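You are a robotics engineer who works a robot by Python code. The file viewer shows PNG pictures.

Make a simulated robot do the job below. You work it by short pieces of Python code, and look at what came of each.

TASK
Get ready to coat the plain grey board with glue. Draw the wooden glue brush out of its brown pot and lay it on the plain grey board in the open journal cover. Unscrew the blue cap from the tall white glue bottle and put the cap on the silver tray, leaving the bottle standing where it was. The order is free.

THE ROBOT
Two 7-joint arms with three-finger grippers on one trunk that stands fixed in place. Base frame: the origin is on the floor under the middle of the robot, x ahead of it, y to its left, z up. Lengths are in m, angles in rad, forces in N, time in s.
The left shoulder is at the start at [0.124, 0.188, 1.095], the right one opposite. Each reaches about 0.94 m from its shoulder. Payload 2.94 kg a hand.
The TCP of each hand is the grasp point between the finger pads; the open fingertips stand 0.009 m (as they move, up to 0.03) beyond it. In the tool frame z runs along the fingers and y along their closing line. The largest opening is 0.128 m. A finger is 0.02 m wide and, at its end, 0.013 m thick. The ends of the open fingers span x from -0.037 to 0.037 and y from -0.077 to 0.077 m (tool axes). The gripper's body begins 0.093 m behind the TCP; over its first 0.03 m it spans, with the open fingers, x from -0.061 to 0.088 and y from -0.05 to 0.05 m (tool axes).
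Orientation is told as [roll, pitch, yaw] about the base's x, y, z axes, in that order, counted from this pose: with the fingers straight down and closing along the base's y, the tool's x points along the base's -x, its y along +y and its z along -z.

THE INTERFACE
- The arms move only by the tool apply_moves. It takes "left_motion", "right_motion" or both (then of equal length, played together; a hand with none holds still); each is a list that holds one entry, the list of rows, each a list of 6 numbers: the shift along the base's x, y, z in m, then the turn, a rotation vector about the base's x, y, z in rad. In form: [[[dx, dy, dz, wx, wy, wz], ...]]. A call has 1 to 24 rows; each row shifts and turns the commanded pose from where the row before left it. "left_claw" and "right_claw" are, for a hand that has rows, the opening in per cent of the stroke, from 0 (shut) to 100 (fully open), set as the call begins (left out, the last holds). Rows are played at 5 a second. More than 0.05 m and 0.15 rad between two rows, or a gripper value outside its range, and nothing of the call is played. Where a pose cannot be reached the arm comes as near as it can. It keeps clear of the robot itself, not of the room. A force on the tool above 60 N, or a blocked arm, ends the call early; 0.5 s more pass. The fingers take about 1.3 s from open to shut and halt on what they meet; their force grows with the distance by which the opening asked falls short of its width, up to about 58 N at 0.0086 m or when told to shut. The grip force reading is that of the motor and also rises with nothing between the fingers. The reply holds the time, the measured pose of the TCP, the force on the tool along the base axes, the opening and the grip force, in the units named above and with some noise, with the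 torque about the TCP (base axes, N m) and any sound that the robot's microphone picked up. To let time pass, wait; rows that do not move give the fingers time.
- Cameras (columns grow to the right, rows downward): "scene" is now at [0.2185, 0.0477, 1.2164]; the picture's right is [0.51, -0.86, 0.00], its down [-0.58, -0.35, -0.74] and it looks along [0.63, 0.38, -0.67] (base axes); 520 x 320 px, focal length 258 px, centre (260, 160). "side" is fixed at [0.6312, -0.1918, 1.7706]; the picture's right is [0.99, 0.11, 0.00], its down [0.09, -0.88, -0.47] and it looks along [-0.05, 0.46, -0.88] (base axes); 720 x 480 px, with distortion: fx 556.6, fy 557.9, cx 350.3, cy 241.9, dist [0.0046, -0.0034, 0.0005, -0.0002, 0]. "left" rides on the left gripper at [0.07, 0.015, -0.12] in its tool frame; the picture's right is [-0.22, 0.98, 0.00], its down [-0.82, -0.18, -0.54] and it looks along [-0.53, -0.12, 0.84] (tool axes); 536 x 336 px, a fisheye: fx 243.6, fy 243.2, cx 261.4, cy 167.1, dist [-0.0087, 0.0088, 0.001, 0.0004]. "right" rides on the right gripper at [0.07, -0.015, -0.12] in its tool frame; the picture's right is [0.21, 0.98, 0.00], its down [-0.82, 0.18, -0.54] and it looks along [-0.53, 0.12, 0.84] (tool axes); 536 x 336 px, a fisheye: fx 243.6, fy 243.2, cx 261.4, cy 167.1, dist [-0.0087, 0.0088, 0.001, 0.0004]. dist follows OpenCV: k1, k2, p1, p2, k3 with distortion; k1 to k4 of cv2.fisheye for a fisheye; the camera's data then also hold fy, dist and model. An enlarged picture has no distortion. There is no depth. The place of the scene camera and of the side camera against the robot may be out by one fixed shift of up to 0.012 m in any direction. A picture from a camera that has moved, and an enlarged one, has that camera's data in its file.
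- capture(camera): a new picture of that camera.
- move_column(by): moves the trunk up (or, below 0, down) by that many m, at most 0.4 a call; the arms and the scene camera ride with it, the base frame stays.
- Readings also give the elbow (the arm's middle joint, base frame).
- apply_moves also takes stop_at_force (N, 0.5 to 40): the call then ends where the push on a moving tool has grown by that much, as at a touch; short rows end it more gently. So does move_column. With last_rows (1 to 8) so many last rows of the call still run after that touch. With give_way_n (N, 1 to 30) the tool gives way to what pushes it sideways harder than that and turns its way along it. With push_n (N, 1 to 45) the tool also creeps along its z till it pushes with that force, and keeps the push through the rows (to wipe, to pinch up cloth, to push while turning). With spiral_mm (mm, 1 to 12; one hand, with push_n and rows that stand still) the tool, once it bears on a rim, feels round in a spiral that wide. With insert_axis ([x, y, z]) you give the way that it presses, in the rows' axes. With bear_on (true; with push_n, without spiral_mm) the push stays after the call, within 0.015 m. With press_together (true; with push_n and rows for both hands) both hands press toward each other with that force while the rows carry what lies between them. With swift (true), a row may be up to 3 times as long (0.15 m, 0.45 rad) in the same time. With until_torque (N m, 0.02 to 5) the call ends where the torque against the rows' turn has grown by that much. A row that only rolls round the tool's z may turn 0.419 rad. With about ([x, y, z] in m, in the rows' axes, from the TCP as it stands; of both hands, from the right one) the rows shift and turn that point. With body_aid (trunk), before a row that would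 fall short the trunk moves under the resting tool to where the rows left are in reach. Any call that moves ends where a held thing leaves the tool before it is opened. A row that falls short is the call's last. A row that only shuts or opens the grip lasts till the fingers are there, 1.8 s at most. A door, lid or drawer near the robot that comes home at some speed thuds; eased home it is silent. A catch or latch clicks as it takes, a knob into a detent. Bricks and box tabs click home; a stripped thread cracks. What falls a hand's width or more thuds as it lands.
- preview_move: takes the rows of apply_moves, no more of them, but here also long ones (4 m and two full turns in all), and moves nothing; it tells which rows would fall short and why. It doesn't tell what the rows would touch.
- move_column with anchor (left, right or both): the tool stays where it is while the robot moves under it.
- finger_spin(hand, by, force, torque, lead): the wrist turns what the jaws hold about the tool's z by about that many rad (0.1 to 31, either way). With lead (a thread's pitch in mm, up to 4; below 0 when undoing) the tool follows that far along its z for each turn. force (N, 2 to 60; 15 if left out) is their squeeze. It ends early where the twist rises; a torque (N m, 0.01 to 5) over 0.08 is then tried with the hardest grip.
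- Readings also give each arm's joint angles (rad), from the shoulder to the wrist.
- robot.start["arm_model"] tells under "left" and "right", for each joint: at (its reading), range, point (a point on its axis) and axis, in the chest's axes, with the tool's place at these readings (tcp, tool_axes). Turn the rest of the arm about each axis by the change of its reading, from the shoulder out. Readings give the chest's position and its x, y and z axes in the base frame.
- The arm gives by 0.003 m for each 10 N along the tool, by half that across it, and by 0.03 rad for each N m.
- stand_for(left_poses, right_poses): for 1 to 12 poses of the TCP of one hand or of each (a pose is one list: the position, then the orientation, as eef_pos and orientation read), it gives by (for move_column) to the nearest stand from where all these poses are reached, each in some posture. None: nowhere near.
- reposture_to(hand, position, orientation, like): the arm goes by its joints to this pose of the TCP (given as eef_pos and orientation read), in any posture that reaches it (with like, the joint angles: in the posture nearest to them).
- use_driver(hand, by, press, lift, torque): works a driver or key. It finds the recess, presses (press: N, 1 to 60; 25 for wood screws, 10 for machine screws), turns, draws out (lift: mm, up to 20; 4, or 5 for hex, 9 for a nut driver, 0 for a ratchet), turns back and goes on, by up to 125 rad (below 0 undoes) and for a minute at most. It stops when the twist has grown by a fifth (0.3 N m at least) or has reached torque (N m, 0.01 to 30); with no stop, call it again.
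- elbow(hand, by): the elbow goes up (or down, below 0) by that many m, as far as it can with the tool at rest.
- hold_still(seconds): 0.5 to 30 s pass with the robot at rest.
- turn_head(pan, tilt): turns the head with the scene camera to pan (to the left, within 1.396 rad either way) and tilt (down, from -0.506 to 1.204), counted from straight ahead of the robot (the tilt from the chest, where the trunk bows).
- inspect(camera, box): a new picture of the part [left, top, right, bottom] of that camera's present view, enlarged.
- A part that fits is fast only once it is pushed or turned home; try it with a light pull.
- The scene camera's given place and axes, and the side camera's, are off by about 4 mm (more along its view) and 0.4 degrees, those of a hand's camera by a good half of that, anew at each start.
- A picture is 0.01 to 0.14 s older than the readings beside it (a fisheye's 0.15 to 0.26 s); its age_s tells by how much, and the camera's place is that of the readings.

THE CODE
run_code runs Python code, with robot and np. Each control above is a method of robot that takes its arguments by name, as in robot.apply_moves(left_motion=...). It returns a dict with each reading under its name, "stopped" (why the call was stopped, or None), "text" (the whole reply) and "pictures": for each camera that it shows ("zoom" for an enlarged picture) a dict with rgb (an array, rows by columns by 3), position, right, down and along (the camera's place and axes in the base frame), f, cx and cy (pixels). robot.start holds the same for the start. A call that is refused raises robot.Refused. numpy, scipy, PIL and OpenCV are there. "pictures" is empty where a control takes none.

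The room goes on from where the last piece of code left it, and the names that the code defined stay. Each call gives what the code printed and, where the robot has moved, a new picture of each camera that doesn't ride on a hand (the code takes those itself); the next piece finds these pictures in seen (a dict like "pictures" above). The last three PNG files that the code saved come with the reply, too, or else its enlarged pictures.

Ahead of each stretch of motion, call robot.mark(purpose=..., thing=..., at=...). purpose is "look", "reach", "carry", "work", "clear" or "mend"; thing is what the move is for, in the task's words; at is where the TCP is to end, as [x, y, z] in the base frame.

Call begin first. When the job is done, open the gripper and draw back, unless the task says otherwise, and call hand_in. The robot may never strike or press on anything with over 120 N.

Request:
begin()

```text
The code runs in /workdir/runs/start0.
time_s: 0.0
left_eef_pos: [0.4048, 0.2716, 1.1265]
left_orientation: [-0.001, 0.0, 0.002]
left_contact_force: [-0.4, -0.2, 0.3]
left_wrist_torque: [0.0, 0.0, -0.01]
left_gripper_width: 0.1279
left_grip_force: 0.0
left_joint angles: [2.279, 1.785, -0.892, 2.115, -0.922, 2.011, -2.086]
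left_elbow: [0.2365, 0.5146, 1.2031]
right_eef_pos: [0.5105, -0.1164, 1.0983]
right_orientation: [-0.001, 0.001, -0.001]
right_contact_force: [0.3, 0.4, 0.7]
right_wrist_torque: [0.0, 0.0, 0.03]
right_gripper_width: 0.1281
right_grip_force: 0.1
right_joint angles: [2.217, 1.208, -0.874, 1.894, -1.173, 2.011, -1.815]
right_elbow: [0.4071, -0.3987, 1.1821]
trunk travel left (down, up): [-0.289, 0.258]
chest position: [0.0742, -0.0001, 1.087]
chest axes: [[0.8184, 0.0003, -0.5746], [-0.0004, 1.0, 0.0], [0.5746, 0.0002, 0.8184]]
head pan, tilt: [0.536, 0.74]
at 0 s; pictures: scene, side
```

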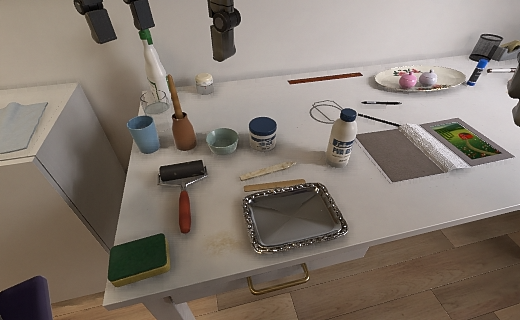

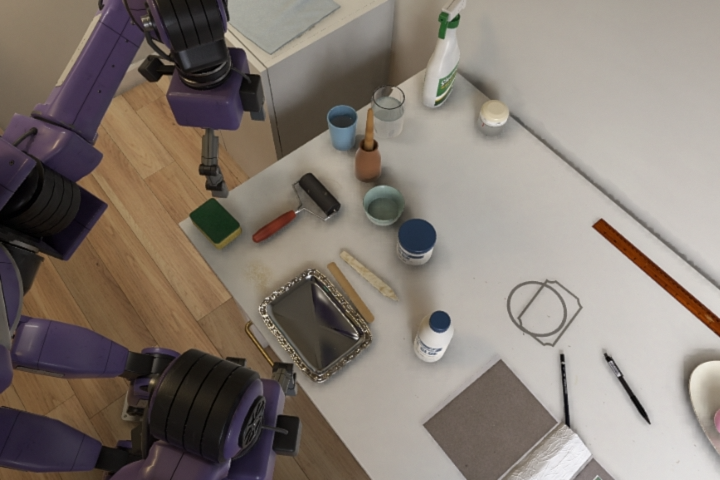

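```python
import numpy as np, cv2
from PIL import Image
np.set_printoptions(precision=4, suppress=True)
s=robot.start
print(s.keys())
for k,v in s['pictures'].items():
    print(k,{a:b for a,b in v.items() if a!='rgb'})
print(s['arm_model'])
z1=robot.inspect(camera='side',box=[310,80,430,200])
z2=robot.inspect(camera='side',box=[380,280,480,380])
z3=robot.inspect(camera='scene',box=[120,60,240,180])
for z in (z1,z2,z3):
    print({a:(b if a!='rgb' else b.shape) for a,b in z['pictures']['zoom'].items()})
```

```text
dict_keys(['stopped', 'text', 'time_s', 'left_eef_pos', 'left_orientation', 'left_contact_force', 'left_wrist_torque', 'left_gripper_width', 'left_grip_force', 'left_joint angles', 'left_elbow', 'right_eef_pos', 'right_orientation', 'right_contact_force', 'right_wrist_torque', 'right_gripper_width', 'right_grip_force', 'right_joint angles', 'right_elbow', 'trunk travel left (down, up)', 'chest position', 'chest axes', 'head pan, tilt', 'pictures', 'arm_model'])
scene {'position': array([0.2185, 0.0477, 1.2164]), 'right': array([ 0.5115, -0.8593,  0.    ]), 'down': array([-0.5798, -0.3452, -0.738 ]), 'along': array([ 0.6342,  0.3775, -0.6748]), 'f': 258.0, 'cx': 260.0, 'cy': 160.0, 'age_s': 0.026}
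right {'position': array([ 0.4409, -0.1323,  1.2171]), 'right': array([-0.2151,  0.9766,  0.0031]), 'down': array([0.8224, 0.1794, 0.54  ]), 'along': array([ 0.5268,  0.1186, -0.8417]), 'f': 243.6, 'cx': 261.4, 'cy': 167.1, 'fy': 243.2, 'dist': array([-0.0087,  0.0088,  0.001 ,  0.0004]), 'model': 'fisheye', 'age_s': 0.213}
left {'position': array([0.3361, 0.2864, 1.2465]), 'right': array([ 0.2125,  0.9771, -0.0008]), 'down': array([ 0.8219, -0.1783,  0.541 ]), 'along': array([ 0.5285, -0.1156, -0.841 ]), 'f': 243.6, 'cx': 261.4, 'cy': 167.1, 'fy': 243.2, 'dist': array([-0.0087,  0.0088,  0.001 ,  0.0004]), 'model': 'fisheye', 'age_s': 0.199}
side {'position': array([ 0.6312, -0.1918,  1.7706]), 'right': array([0.9943, 0.1066, 0.    ]), 'down': array([ 0.0943, -0.8799, -0.4658]), 'along': array([-0.0496,  0.4631, -0.8849]), 'f': 556.6, 'cx': 350.3, 'cy': 241.9, 'fy': 557.9, 'dist': array([ 0.0046, -0.0034,  0.0005, -0.0002,  0.    ]), 'model': 'radial', 'age_s': 0.11}
{'left': {'at': [2.2794, 1.78547, -0.89256, 2.11586, -0.92171, 2.00992, -2.08602], 'range': [[-1.15192, 2.96706], [-0.40143, 2.56563], [-2.56563, 2.56563], [0.03491, 2.51327], [-2.86234, 2.86234], [-2.00713, 2.00713], [-3.00197, 3.00197]], 'point': [[0.02, 0.1256, 0.0], [0.0364, 0.1881, 0.034], [0.0434, 0.2902, 0.0719], [0.0656, 0.5175, 0.1892], [0.0833, 0.4522, 0.2784], [0.1109, 0.2723, 0.4166], [0.1425, 0.2723, 0.3715]], 'axis': [[0.0, -0.9553, -0.2955], [-0.6508, -0.2244, 0.7253], [-0.0647, -0.9355, -0.3475], [0.9814, 0.0034, -0.1919], [-0.1209, 0.7872, -0.6048], [0.7119, 0.4933, 0.4998], [-0.5747, 0.0003, 0.8184]], 'slides': [False, False, False, False, False, False, False], 'tcp': [0.2477, 0.2722, 0.2218], 'tool_axes': [[-0.8184, -0.0007, -0.5747], [-0.0004, 1.0, -0.0007], [0.5747, -0.0003, -0.8184]]},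 'right': {'at': [2.21657, 1.2069, -0.87406, 1.89455, -1.17234, 2.00992, -1.81497], 'range': [[-1.15192, 2.96706], [-0.40143, 2.56563], [-2.56563, 2.56563], [0.03491, 2.51327], [-2.86234, 2.86234], [-2.00713, 2.00713], [-3.00197, 3.00197]], 'point': [[0.02, -0.1256, 0.0], [0.0372, -0.1884, 0.033], [0.091, -0.2586, 0.0971], [0.2194, -0.4002, 0.2685], [0.2279, -0.3178, 0.3438], [0.213, -0.1172, 0.4522], [0.2446, -0.1172, 0.4072]], 'axis': [[0.0, -0.9553, 0.2955], [0.6018, -0.236, -0.763], [0.4921, -0.6429, 0.587], [-0.8652, -0.2866, 0.4115], [-0.0653, 0.8779, 0.4743], [-0.794, 0.2422, -0.5576], [0.5748, 0.0005, -0.8183]], 'slides': [False, False, False, False, False, False, False], 'tcp': [0.3498, -0.1171, 0.2574], 'tool_axes': [[-0.8183, 0.0005, -0.5748], [0.0001, 1.0, 0.0007], [0.5748, 0.0005, -0.8183]]}}
{'position': array([ 0.6312, -0.1918,  1.7706]), 'right': array([0.9943, 0.1066, 0.    ]), 'down': array([ 0.0943, -0.8799, -0.4658]), 'along': array([-0.0496,  0.4631, -0.8849]), 'f': 2241.4, 'cx': 280.6, 'cy': 650.3, 'age_s': 0.11, 'rgb': (482, 720, 3)}
{'position': array([ 0.6312, -0.1918,  1.7706]), 'right': array([0.9943, 0.1066, 0.    ]), 'down': array([ 0.0943, -0.8799, -0.4658]), 'along': array([-0.0496,  0.4631, -0.8849]), 'f': 2690.4, 'cx': -25.2, 'cy': -183.6, 'age_s': 0.11, 'rgb': (482, 720, 3)}
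{'position': array([0.2185, 0.0477, 1.2164]), 'right': array([ 0.5115, -0.8593,  0.    ]), 'down': array([-0.5798, -0.3452, -0.738 ]), 'along': array([ 0.6342,  0.3775, -0.6748]), 'f': 688.0, 'cx': 473.3, 'cy': 266.7, 'age_s': 0.026, 'rgb': (320, 520, 3)}
at 0 s; pictures: 002_zoom.png, 003_zoom.png, 004_zoom.png
```

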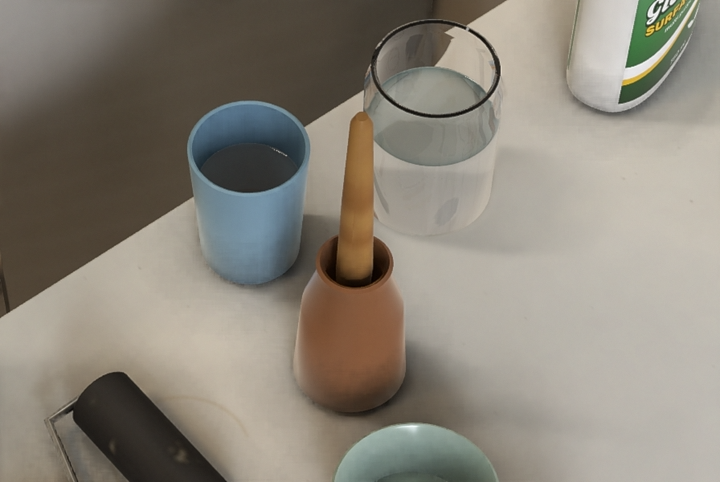

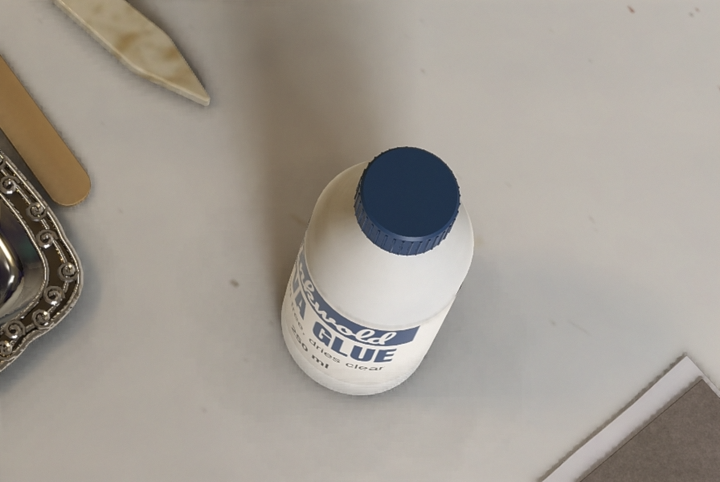

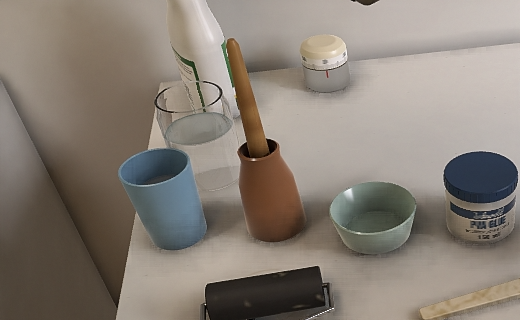

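```python
def ray(p,u,v):
    if p.get('model')=='fisheye':
        K=np.array([[p['f'],0,p['cx']],[0,p['fy'],p['cy']],[0,0,1.]])
        xy=cv2.fisheye.undistortPoints(np.array([[[u,v]]],float),K,np.array(p['dist'],float))[0,0]
    elif p.get('model')=='radial':
        K=np.array([[p['f'],0,p['cx']],[0,p['fy'],p['cy']],[0,0,1.]])
        xy=cv2.undistortPoints(np.array([[[u,v]]],float),K,np.array(p['dist'],float))[0,0]
    else:
        xy=[(u-p['cx'])/p['f'],(v-p['cy'])/p.get('fy',p['f'])]
    d=np.array(p['along'])+xy[0]*np.array(p['right'])+xy[1]*np.array(p['down'])
    return np.array(p['position']),d/np.linalg.norm(d)
def tri(*obs):
    A=np.zeros((3,3));b=np.zeros(3);rs=[ray(*o) for o in obs]
    for o,d in rs:
        M=np.eye(3)-np.outer(d,d);A+=M;b+=M@o
    x=np.linalg.solve(A,b)
    return x,[round(float(np.linalg.norm(np.cross(x-o,d))),4) for o,d in rs]
def onz(p,u,v,z):
    o,d=ray(p,u,v);return o+d*(z-o[2])/d[2]
def proj(p,X):
    X=np.atleast_2d(X)-p['position'];c=np.stack([X@p['right'],X@p['down'],X@p['along']],1)
    K=np.array([[p['f'],0,p['cx']],[0,p.get('fy',p['f']),p['cy']],[0,0,1.]])
    if p.get('model')=='fisheye':
        return cv2.fisheye.projectPoints(c[None],np.zeros(3),np.zeros(3),K,np.array(p['dist'],float))[0][0]
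    return c[:,:2]/c[:,2:]*[K[0,0],K[1,1]]+[p['cx'],p['cy']]
def zoom(cam,box,name=None,scale=1):
    p=robot.inspect(camera=cam,box=box)['pictures']['zoom']
    if name:
        im=Image.fromarray(p['rgb'])
        if scale!=1: im=im.resize((int(im.width*scale),int(im.height*scale)),Image.LANCZOS)
        im.save(name)
    return p
Z1,Z2,Z3=[z['pictures']['zoom'] for z in (z1,z2,z3)]
Z4=zoom('scene',[295,100,395,175],'a.png',2)
Z5=zoom('scene',[345,100,520,200],'b.png',2)
Z6=zoom('side',[410,340,620,480],'c.png')
```

```text
at 0 s; pictures: a.png, b.png, c.png
```

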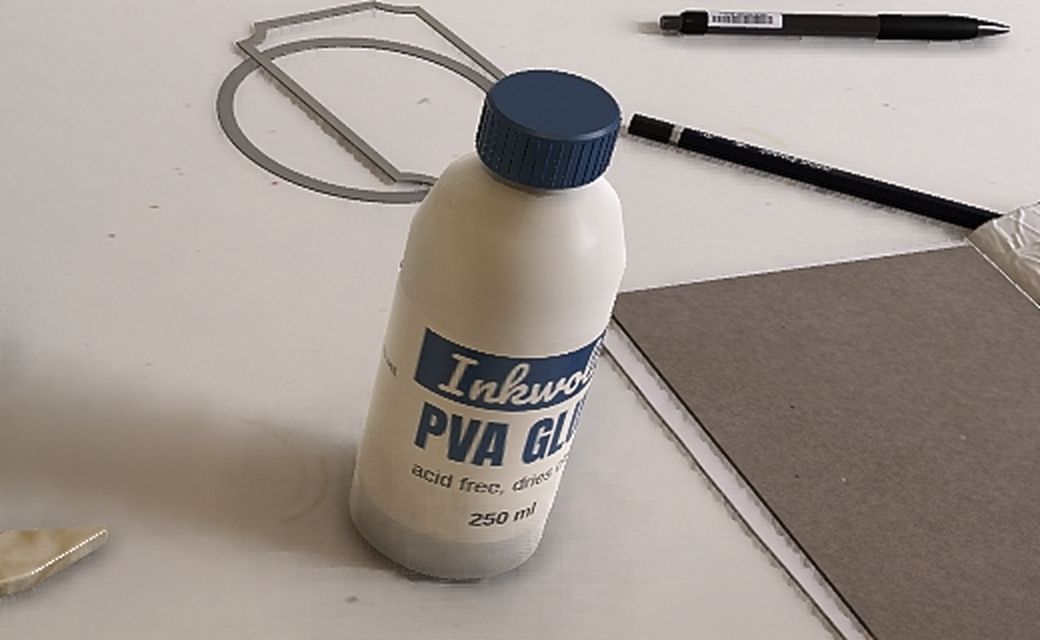

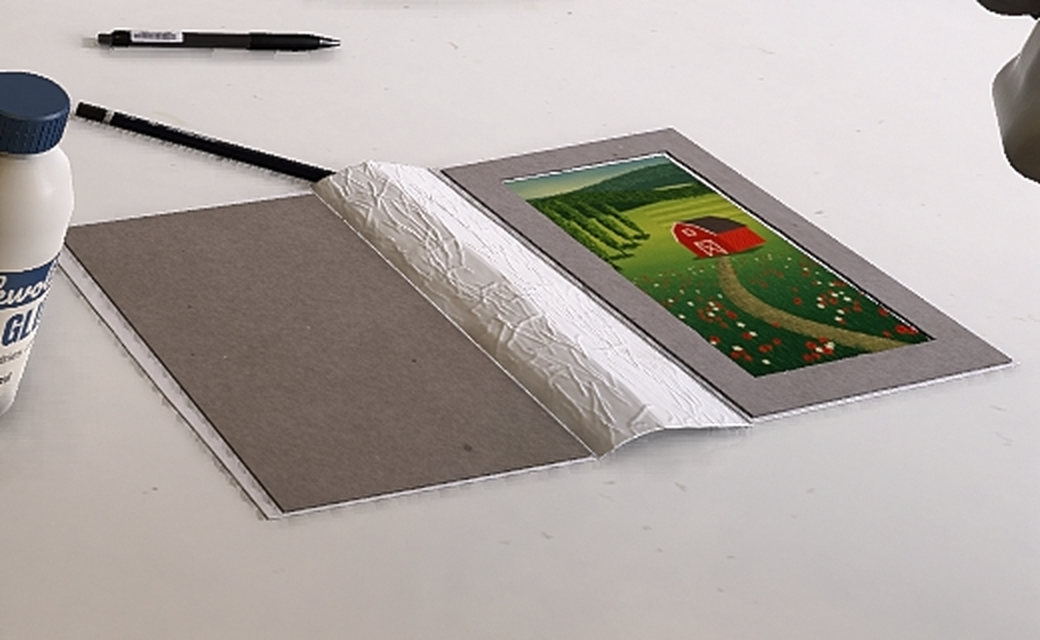

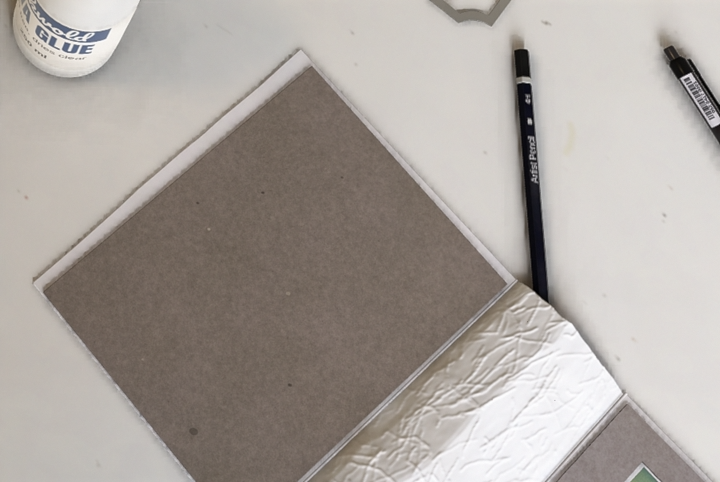

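```python
print('board corner near-left',tri((Z5,283/2,511/2),(Z6,43,290)))
print('board far-right',tri((Z5,311/2,194/2),(Z6,508,283)))
print('board far-left',tri((Z5,62/2,230/2),(Z6,312,65)))
print('spot',tri((Z5,467/2,448/2),(Z6,193,431)))
print('spot',tri((Z5,414/2,361/2),(Z6,290,385)))
print('folder tip',tri((Z4,106/2,532/2),(Z2,209,101)))
print('cap top',tri((Z4,553/2,103/2),(Z2,409,192)))
print('brush top',tri((Z3,231,40),(Z1,361,115)))
print('pot mouth',tri((Z3,258.5,149),(Z1,355,261)))
print('cup mouth',tri((Z3,155,167),(Z1,249,147)))
print('glass mouth',tri((Z3,188.5,97),(Z1,436,68)))
Z7=zoom('scene',[150,65,215,155],'a.png',2)
Z8=zoom('side',[330,100,410,190],'b.png')
Image.fromarray(s['pictures']['left']['rgb']).resize((1072,672),Image.LANCZOS).save('c.png')
```

```text
board corner near-left (array([ 0.7377, -0.0088,  0.7646]), [0.001, 0.001])
board far-right (array([0.9727, 0.0195, 0.7647]), [0.0013, 0.0013])
board far-left (array([0.8747, 0.1199, 0.768 ]), [0.0029, 0.0029])
spot (array([ 0.814 , -0.068 ,  0.7648]), [0.0011, 0.0011])
spot (array([ 0.8617, -0.0416,  0.765 ]), [0.0013, 0.0013])
folder tip (array([0.6816, 0.2152, 0.7666]), [0.0006, 0.0006])
cap top (array([0.7436, 0.1316, 0.9091]), [0.0007, 0.0007])
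brush top (array([0.5938, 0.5111, 0.9657]), [0.0013, 0.0013])
pot mouth (array([0.5941, 0.5105, 0.8575]), [0.0011, 0.0011])
cup mouth (array([0.5316, 0.5863, 0.8473]), [0.0015, 0.0015])
glass mouth (array([0.6256, 0.6383, 0.8619]), [0.0012, 0.0012])
at 0 s; pictures: a.png, b.png, c.png
```

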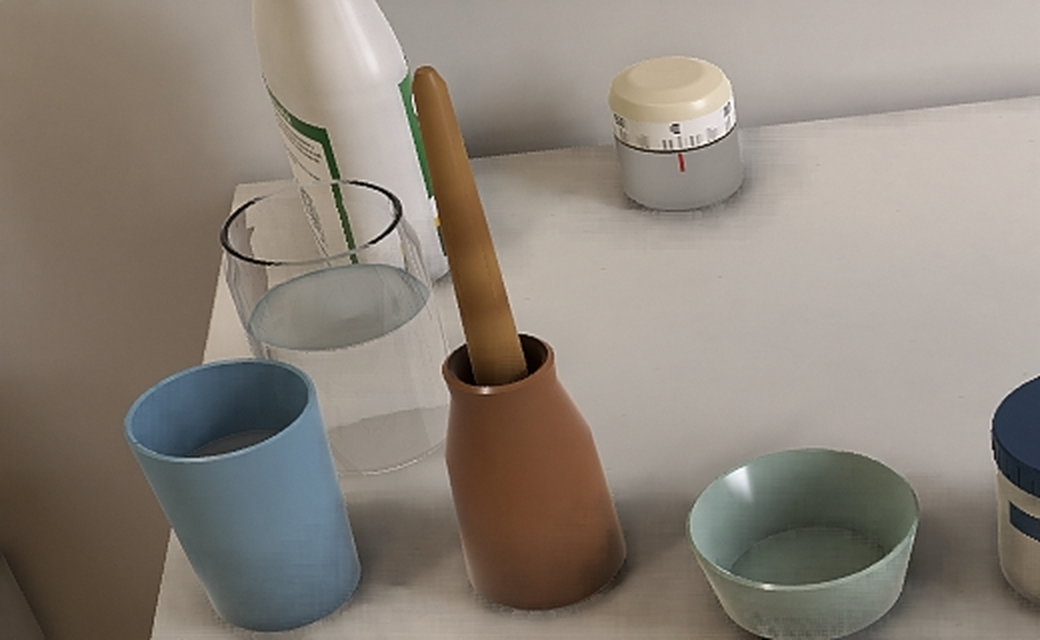

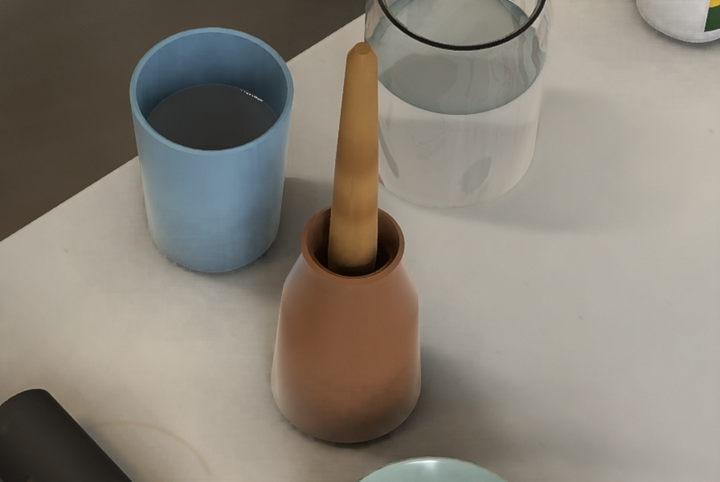

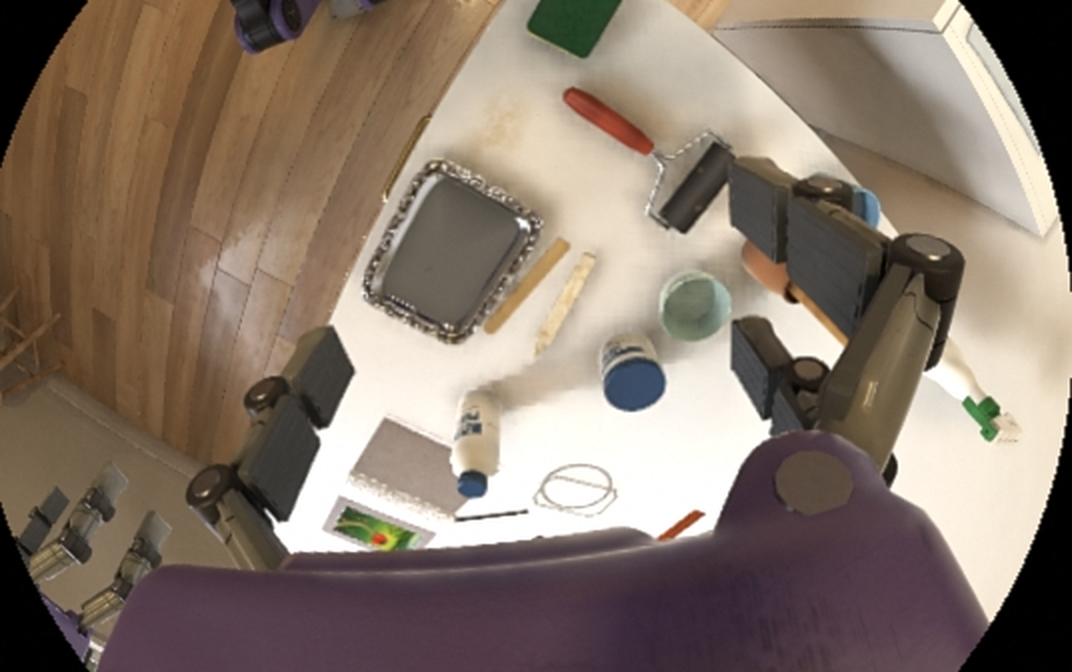

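```python
Za=zoom('scene',[60,0,260,75],'a.png',2)
Zb=zoom('side',[120,30,290,210],'b.png',1.5)
Image.fromarray(s['pictures']['right']['rgb']).resize((1072,672),Image.LANCZOS).save('c.png')
```

```text
at 0 s; pictures: a.png, b.png, c.png
```

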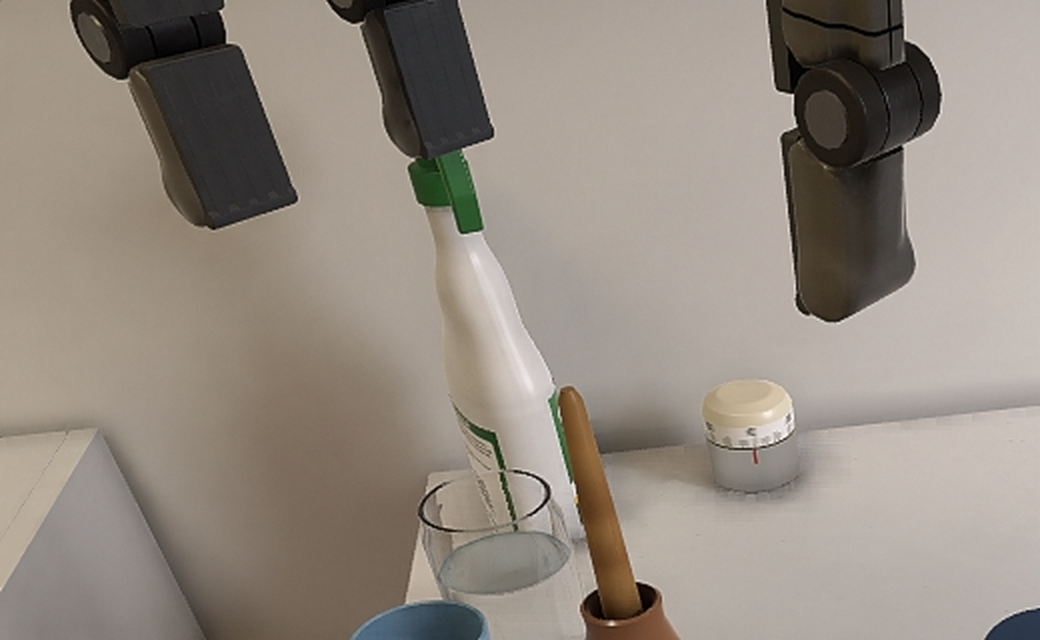

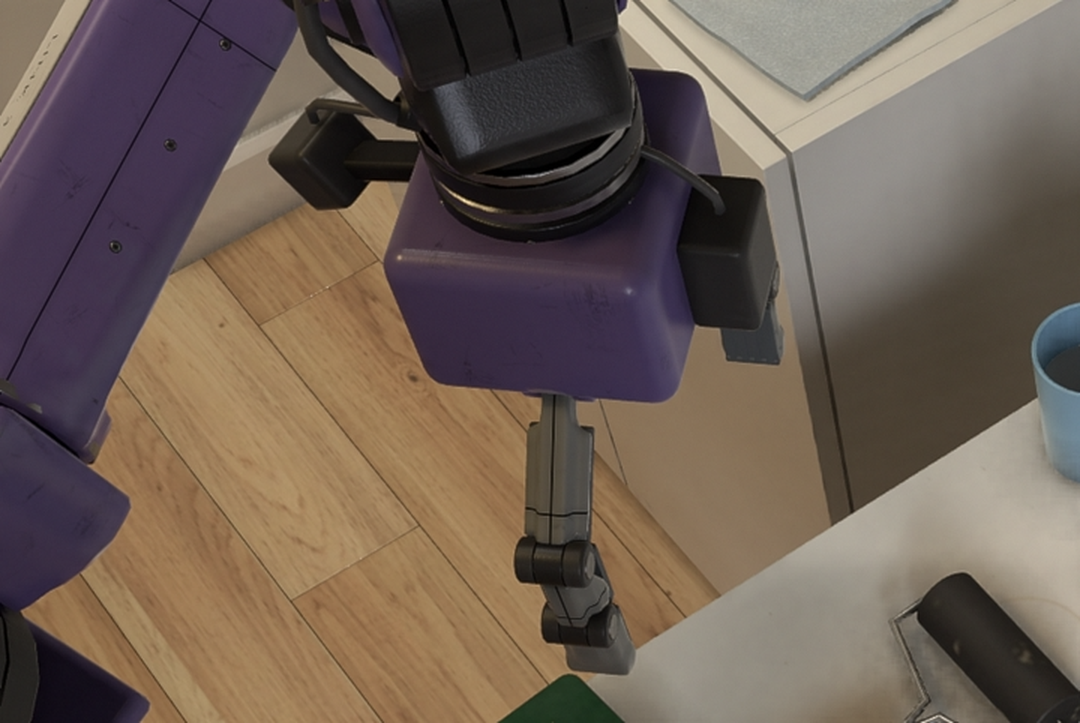

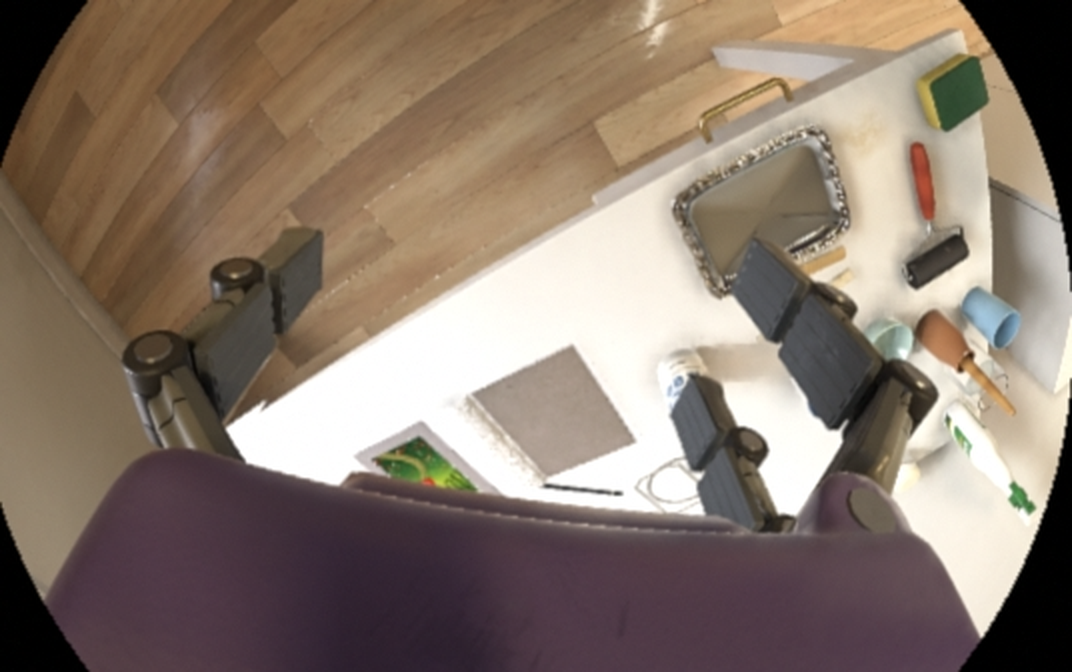

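```python
from scipy.spatial.transform import Rotation as Rot, Slerp
SD=s['pictures']['side'];SC=s['pictures']['scene'];PL=s['pictures']['left'];PR=s['pictures']['right']
for n,(u,v,z) in dict(tray=(316,324,.765),trayA=(313,268,.775),trayB=(258,309,.775),trayC=(319,383,.775),trayD=(373,335,.775),roller1=(306,178,.79),roller2=(334,210,.79),bowl=(383,202,.8),jar=(417,235,.83),spray=(440,95,.762),timer=(494,112,.81),sponge=(215,220,.79),tcorner=(179,224,.762),tedge=(370,478,.762)).items():
    print(n,onz(SD,u,v,z))
print('spray top',tri((SD,452,8),(SC,143,28)))
# consistency with hand cams
for X in ([0.7436,0.1316,0.9091],[0.5938,0.5111,0.9657],[0.7377,-0.0088,0.7646],[0.8747,0.1199,0.765]):
    print(proj(PL,X)*2,proj(PR,X)*2)
R0=np.diag([-1.,1,-1])
def rpy2R(o): return Rot.from_euler('xyz',o).as_matrix()@R0
def R2rpy(R): return Rot.from_matrix(R@R0).as_euler('xyz')
AM=s['arm_model']
def fk(hand,q,st,full=False):
    m=AM[hand];R=np.eye(3);t=np.zeros(3);pts=[]
    for i in range(7):
        a=np.array(m['axis'][i]);a/=np.linalg.norm(a);p=np.array(m['point'][i])
        pts.append(R@p+t)
        Ri=Rot.from_rotvec(a*(q[i]-m['at'][i])).as_matrix()
        t=t+R@(p-Ri@p);R=R@Ri
    C=np.array(st['chest axes']).T;c=np.array(st['chest position'])
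    P=C@(R@np.array(m['tcp'])+t)+c;RR=C@R@np.array(m['tool_axes']).T
    if full: return P,RR,np.array([C@p+c for p in pts])
    return P,RR
for h in ('left','right'):
    print(*fk(h,s[h+'_joint angles'],s,True),sep='\n')
```

```text
tray [0.5289 0.1532 0.765 ]
trayA [0.5084 0.2637 0.775 ]
trayB [0.4163 0.1676 0.775 ]
trayC [0.5501 0.0413 0.775 ]
trayD [0.6381 0.1399 0.775 ]
roller1 [0.4667 0.4632 0.79  ]
roller2 [0.5351 0.3912 0.79  ]
bowl [0.6336 0.4149 0.8   ]
jar [0.7044 0.329  0.83  ]
spray [0.7447 0.7503 0.762 ]
timer [0.8602 0.6687 0.81  ]
sponge [0.2975 0.342  0.79  ]
tcorner [0.2156 0.3399 0.762 ]
tedge [ 0.6549 -0.1032  0.762 ]
spray top (array([0.7371, 0.7546, 0.9981]), [0.0053, 0.0053])
[[464.7352 496.2407]] [[714.15   463.7414]]
[[848.4389 357.6785]] [[1014.6121  421.2376]]
[[377.5543 421.4709]] [[571.4845 353.4206]]
[[490.9094 475.1754]] [[634.0614 449.8813]]
[0.4044 0.2724 1.1263]
[[-1.     -0.0014 -0.0002]
 [-0.0013  1.      0.0002]
 [ 0.0002  0.0001 -1.    ]]
[[0.0905 0.1255 1.0755]
 [0.1235 0.188  1.0939]
 [0.151  0.2901 1.1209]
 [0.2366 0.5174 1.2041]
 [0.3023 0.4522 1.267 ]
 [0.4044 0.2724 1.3644]
 [0.4043 0.2724 1.3093]]
[ 0.5087 -0.1177  1.097 ]
[[-1.      0.0017  0.0011]
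 [ 0.0018  1.     -0.0002]
 [-0.0011 -0.0002 -1.    ]]
[[ 0.0906 -0.1257  1.0755]
 [ 0.1237 -0.1885  1.0926]
 [ 0.2045 -0.2587  1.1142]
 [ 0.4079 -0.4005  1.1808]
 [ 0.4582 -0.3181  1.2377]
 [ 0.5084 -0.1176  1.335 ]
 [ 0.5085 -0.1177  1.2801]]
at 0 s; pictures: none, as the robot has not moved
```

```python
L1=zoom('left',[165,185,275,265],'a.png',2)
R1=zoom('right',[215,155,335,255],'b.png',2)
R2=zoom('right',[440,130,525,220],'c.png',2)
for p in (L1,R1,R2): print({a:(b if a!='rgb' else b.shape) for a,b in p.items()})
```

```text
{'position': array([0.3361, 0.2864, 1.2465]), 'right': array([ 0.2125,  0.9771, -0.0008]), 'down': array([ 0.8219, -0.1783,  0.541 ]), 'along': array([ 0.5285, -0.1156, -0.841 ]), 'f': 1062.9, 'cx': 472.6, 'cy': -12.0, 'age_s': 0.199, 'rgb': (536, 536, 3)}
{'position': array([ 0.4409, -0.1323,  1.2171]), 'right': array([-0.2151,  0.9766,  0.0031]), 'down': array([0.8224, 0.1794, 0.54  ]), 'along': array([ 0.5268,  0.1186, -0.8417]), 'f': 1011.8, 'cx': 204.5, 'cy': 96.0, 'age_s': 0.213, 'rgb': (536, 536, 3)}
{'position': array([ 0.4409, -0.1323,  1.2171]), 'right': array([-0.2151,  0.9766,  0.0031]), 'down': array([0.8224, 0.1794, 0.54  ]), 'along': array([ 0.5268,  0.1186, -0.8417]), 'f': 528.1, 'cx': -477.3, 'cy': 236.3, 'age_s': 0.213, 'rgb': (536, 536, 3)}
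at 0 s; pictures: a.png, b.png, c.png
```

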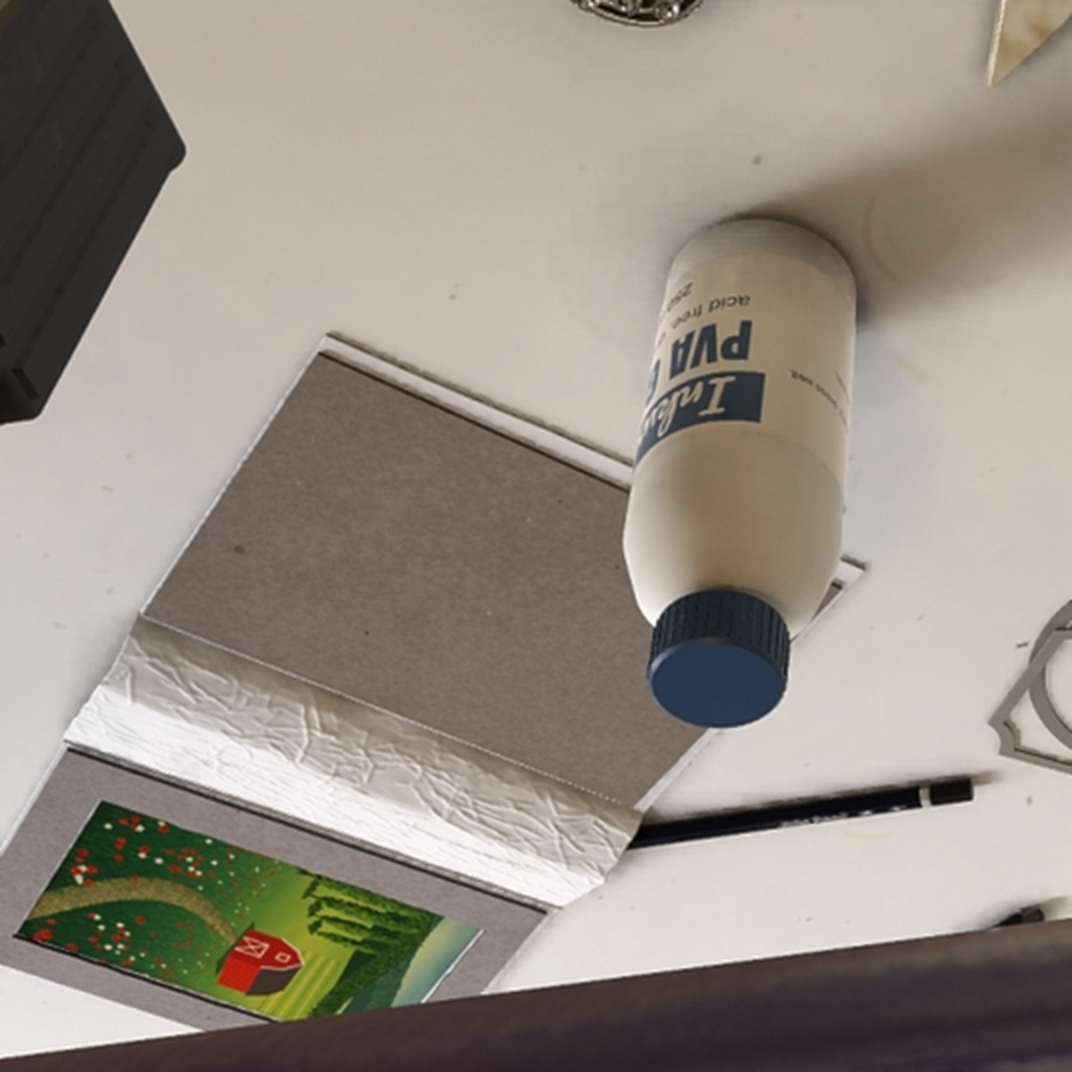

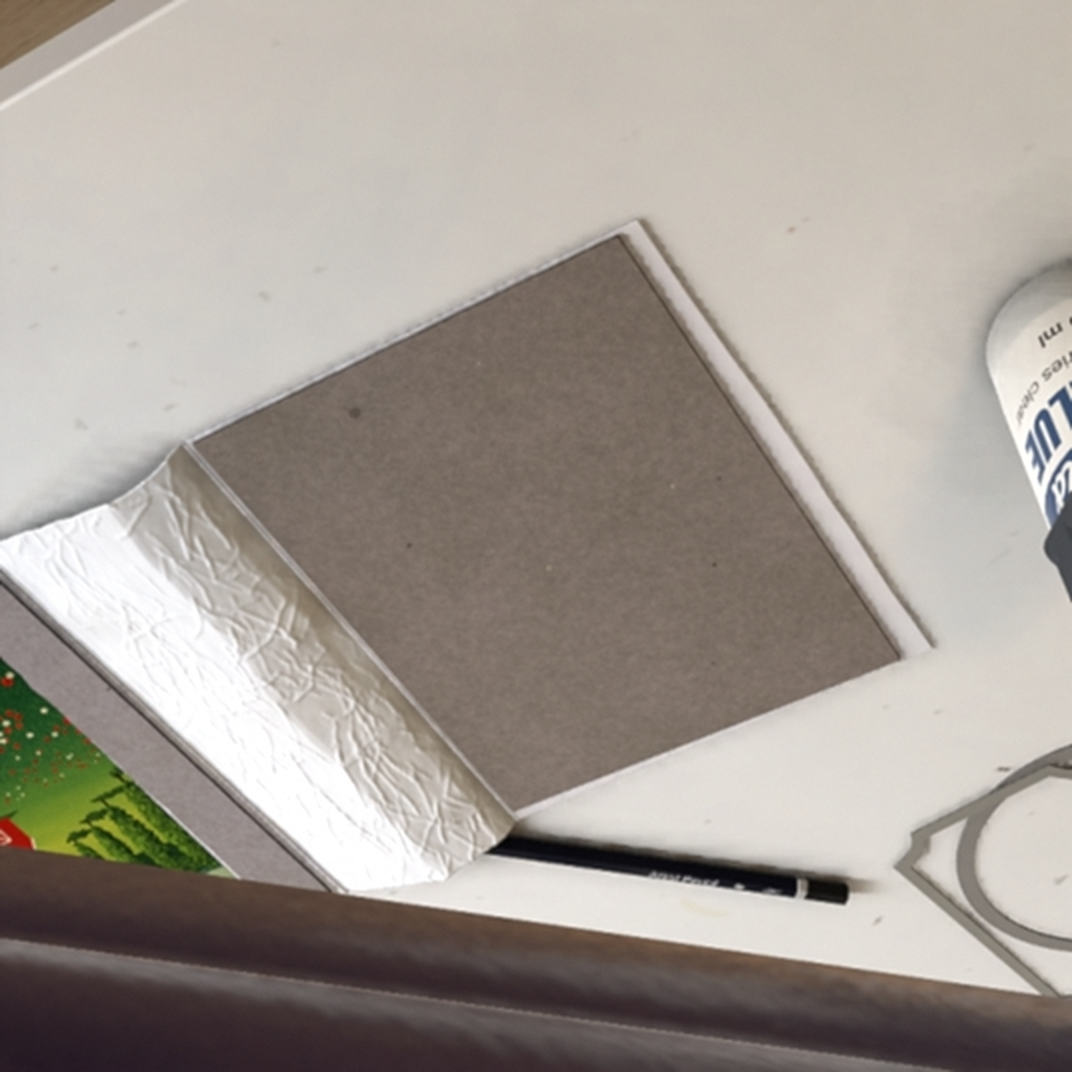

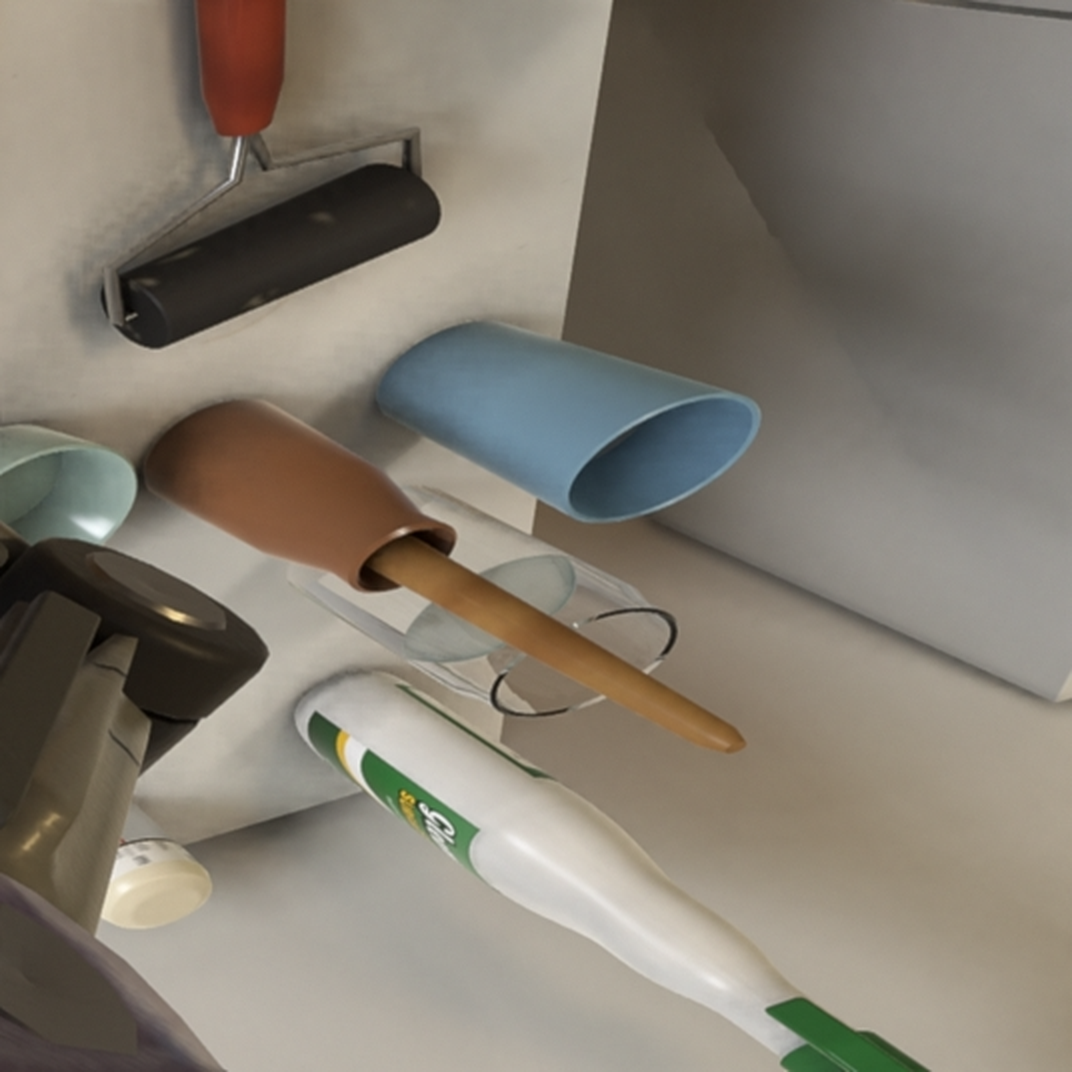

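```python
from scipy.optimize import least_squares
def h(u,v): return (u/2-.25,v/2-.25)
OBS={
'bNL':[('scene',Z5,*h(283,511)),('side',Z6,43,290),('left',L1,*h(319,353)),('right',R1,*h(619,235))],
'bFR':[('scene',Z5,*h(311,194)),('side',Z6,508,283),('right',R1,*h(515,812)),('left',L1,*h(634,808))],
'bFL':[('side',Z6,312,65),('right',R1,*h(900,658))],
'bNR':[('scene',Z5,*h(592,457)),('right',R1,*h(193,443)),('left',L1,*h(144,612))],
'spot1':[('scene',Z5,*h(467,448)),('side',Z6,193,431),('left',L1,*h(239,549)),('right',R1,*h(355,412))],
'spot2':[('scene',Z5,*h(414,361)),('side',Z6,290,385),('left',L1,*h(367,633)),('right',R1,*h(409,545))],
'spot3':[('side',Z6,263,192),('left',L1,*h(559,502)),('right',R1,*h(714,564))],
'folder':[('scene',Z4,*h(106,532)),('side',Z2,209,101),('left',L1,*h(994,84))],
'cap':[('scene',Z4,*h(553,103)),('side',Z2,409,192),('left',L1,*h(717,684))],
'brush':[('scene',Z7,*h(426,69)),('side',Z8,362,46),('right',R2,*h(741,746))],
'pot':[('scene',Z7,*h(498,362)),('side',Z8,353,243),('right',R2,*h(407,558))],
'cup':[('scene',Z7,*h(220,409)),('side',Z8,212,91),('right',R2,*h(662,457))],
}
CAMS=['scene','side','left','right']
def adj(p,c,x):
    i=CAMS.index(c);d=x[3+6*i:9+6*i]
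    B=np.stack([p['right'],p['down'],p['along']],1)
    B2=B@Rot.from_rotvec(d[3:]).as_matrix()
    q=dict(p);q['position']=p['position']+B@d[:3]+(x[:3] if i<2 else 0)
    q['right'],q['down'],q['along']=B2.T
    return q
def bundle():
    names=list(OBS)
    x0=np.concatenate([np.zeros(27)]+[tri(*[o[1:] for o in OBS[n]])[0] for n in names])
    sig=np.array([.006]*3+([.0025,.0025,.004]+[.0045]*3)*2+([.0014,.0014,.002]+[.0026]*3)*2)
    def res(x):
        r=list(x[:27]/sig)
        for k,n in enumerate(names):
            X=x[27+3*k:30+3*k]
            for c,p,u,v in OBS[n]:
                o,d=ray(adj(p,c,x),u,v);e=X-o;L=np.linalg.norm(e)
                r+=list(np.cross(e,d)/(0.0003+0.0005*L))
        return np.array(r)
    sol=least_squares(res,x0,x_scale=0.003)
    cov=np.linalg.inv(sol.jac.T@sol.jac);sd=np.sqrt(np.diag(cov))
    print('cost',sol.cost,'shift',sol.x[:3]);print(sol.x[3:27].reshape(4,6))
    P={n:sol.x[27+3*k:30+3*k] for k,n in enumerate(names)}
    for k,n in enumerate(names): print(n,P[n],sd[27+3*k:30+3*k])
    return sol.x,P
XC,PT=bundle()
```

```text
cost 505.05891968114275 shift [-0.0013  0.0038 -0.0074]
[[-0.0002  0.0006 -0.001  -0.0015 -0.0026 -0.0025]
 [ 0.0005 -0.0001  0.0035 -0.0011 -0.005   0.0033]
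 [-0.0025 -0.0009 -0.0018 -0.0018 -0.0031  0.0059]
 [ 0.0016  0.0019  0.0022 -0.0009  0.0014 -0.0014]]
bNL [ 0.7325 -0.0048  0.7584] [0.0024 0.0015 0.0031]
bFR [0.9657 0.0242 0.7588] [0.0037 0.0017 0.0035]
bFL [0.8684 0.1254 0.7576] [0.0033 0.0019 0.0037]
bNR [ 0.8319 -0.1077  0.757 ] [0.0032 0.0018 0.0035]
spot1 [ 0.8082 -0.0632  0.759 ] [0.0028 0.0016 0.0033]
spot2 [ 0.8556 -0.0368  0.759 ] [0.0031 0.0016 0.0033]
spot3 [0.8324 0.0502 0.7586] [0.0029 0.0016 0.0033]
folder [0.6772 0.2195 0.7603] [0.0024 0.0016 0.0033]
cap [0.7382 0.1355 0.9034] [0.0024 0.0015 0.0025]
brush [0.5886 0.5128 0.9586] [0.0021 0.0031 0.0026]
pot [0.5879 0.5117 0.8508] [0.0022 0.0032 0.0032]
cup [0.5252 0.5873 0.8407] [0.0021 0.0039 0.0035]
at 0 s; pictures: none, as the robot has not moved
```

```python
for n in OBS:
    print(n,[(c,np.round(proj(adj(p,c,XC),PT[n])[0]-[u,v],1).tolist()) for c,p,u,v in OBS[n]])
```

```text
bNL [('scene', [0.5, 0.4]), ('side', [3.4, 0.1]), ('left', [-2.0, -2.7]), ('right', [1.4, 2.0])]
bFR [('scene', [0.2, 0.1]), ('side', [2.9, -2.0]), ('right', [0.5, 2.8]), ('left', [-2.2, -4.0])]
bFL [('side', [0.4, 1.2]), ('right', [0.5, 0.1])]
bNR [('scene', [-1.1, -0.2]), ('right', [-0.7, 2.5]), ('left', [-1.3, -2.6])]
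spot1 [('scene', [0.1, 0.4]), ('side', [3.0, -1.2]), ('left', [-2.2, -2.6]), ('right', [0.7, 1.9])]
spot2 [('scene', [-0.2, 0.3]), ('side', [3.0, -1.3]), ('left', [-2.4, -3.3]), ('right', [0.5, 2.4])]
spot3 [('side', [-17.7, 9.1]), ('left', [13.0, 19.4]), ('right', [-3.4, -12.4])]
folder [('scene', [-0.4, -1.1]), ('side', [6.1, -4.0]), ('left', [-2.7, -2.4])]
cap [('scene', [1.0, -1.3]), ('side', [3.2, -3.3]), ('left', [-1.1, -2.6])]
brush [('scene', [-0.3, 0.3]), ('side', [0.2, 1.1]), ('right', [0.5, 0.6])]
pot [('scene', [0.3, 0.2]), ('side', [-0.3, -1.0]), ('right', [0.0, 0.1])]
cup [('scene', [-0.1, 0.4]), ('side', [-1.1, 0.1]), ('right', [-0.1, 0.7])]
at 0 s; pictures: none, as the robot has not moved
```

```python
OBS['spot3']=[o for o in OBS['spot3'] if o[0]!='left']
XC,PT=bundle()
def Rzx(z,x):
    z=np.array(z,float);z/=np.linalg.norm(z);x=np.array(x,float);x-=z*(x@z);x/=np.linalg.norm(x)
    return np.stack([x,np.cross(z,x),z],1)
def dirv(az,dn=0):
    az,dn=np.radians([az,dn]);return np.array([np.cos(az)*np.cos(dn),np.sin(az)*np.cos(dn),-np.sin(dn)])
def pose(P,R): return [float(v) for v in list(P)+list(R2rpy(R))]
BC=(PT['bNL']+PT['bFR']+PT['bFL']+PT['bNR'])/4;print(BC)
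for yaw in (0,43,80,180,223):
    R=Rzx([0,0,-1],-dirv(yaw))
    r=robot.stand_for(left_poses=[pose(BC+[0,0,.032],R)])
    print(yaw,r['text'])
```

```text
cost 8.951437891627192 shift [-0.0033  0.0006 -0.0047]
[[-0.001   0.0016  0.0015 -0.0012 -0.0062 -0.0002]
 [ 0.0004  0.     -0.0023  0.001   0.001  -0.0014]
 [-0.0012 -0.001  -0.0004  0.0027 -0.0035  0.0021]
 [ 0.0006  0.0016  0.0006 -0.0031 -0.0003  0.0001]]
bNL [ 0.7377 -0.0052  0.7512] [0.0024 0.0015 0.0032]
bFR [0.9759 0.0244 0.7502] [0.0038 0.0017 0.0035]
bFL [0.8776 0.1282 0.7506] [0.0033 0.0019 0.0038]
bNR [ 0.8383 -0.1096  0.7495] [0.0032 0.0018 0.0036]
spot1 [ 0.8153 -0.0645  0.7508] [0.0029 0.0016 0.0033]
spot2 [ 0.8635 -0.0376  0.7507] [0.0031 0.0016 0.0034]
spot3 [0.8505 0.0569 0.7513] [0.0032 0.0017 0.0038]
folder [0.6807 0.2216 0.7534] [0.0024 0.0016 0.0033]
cap [0.7429 0.1365 0.8979] [0.0024 0.0015 0.0025]
brush [0.5913 0.5187 0.9567] [0.0021 0.0031 0.0026]
pot [0.5911 0.5187 0.8468] [0.0022 0.0033 0.0032]
cup [0.5276 0.5955 0.8366] [0.0021 0.004  0.0035]
[0.8574 0.0095 0.7504]
0 by: None
43 by: None
80 by: None
180 by: None
223 by: None
at 0 s; pictures: scene, side
```

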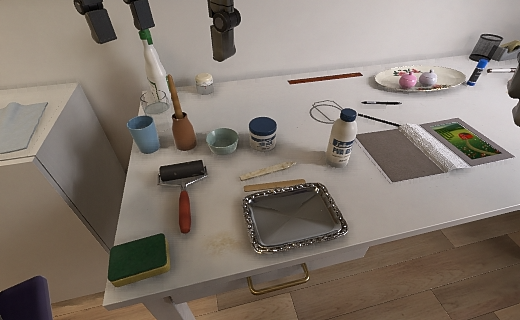

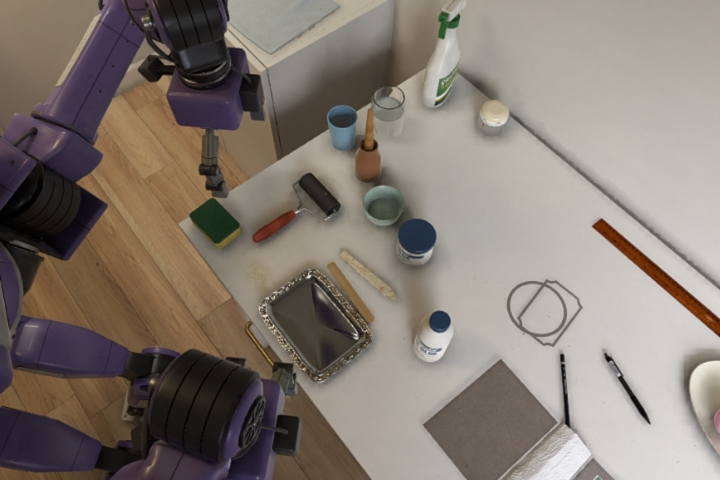

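```python
for P in ([.857,.01,.785],[.83,-.015,.785],[.81,-.03,.785],[.79,0,.785],[.89,.04,.785]):
    out=[]
    for lean in (0,10,20,30,40):
        z=dirv(-13,90-lean)
        R=Rzx(z,-dirv(43))
        r=robot.stand_for(left_poses=[pose(P,R)])
        out.append(r.get('by'))
    print(P,out)
print(r)
for yaw in (0,90,180,-90):
    print(yaw,[robot.stand_for(left_poses=[pose([.743,.1365,zz],Rzx([0,0,-1],-dirv(yaw)))]).get('by') for zz in (.91,.95,1.0)],[robot.stand_for(right_poses=[pose([.743,.1365,zz],Rzx([0,0,-1],-dirv(yaw)))]).get('by') for zz in (.91,.95,1.0)])
```

```text
[0.857, 0.01, 0.785] [None, None, -0.2, -0.2, -0.2]
[0.83, -0.015, 0.785] [None, -0.2, -0.2, -0.2, -0.1]
[0.81, -0.03, 0.785] [None, -0.2, -0.2, -0.2, -0.1]
[0.79, 0, 0.785] [None, -0.2, -0.2, -0.1, 0.0]
[0.89, 0.04, 0.785] [None, None, -0.2, -0.2, -0.2]
{'stopped': None, 'text': 'by: -0.2', 'by': -0.2, 'pictures': {}}
0 [-0.1, 0.0, 0.0] [None, None, None]
90 [-0.1, 0.0, 0.0] [None, None, None]
180 [-0.1, 0.0, 0.0] [None, None, None]
-90 [-0.1, 0.0, 0.0] [None, None, None]
at 0 s; pictures: scene, side
```

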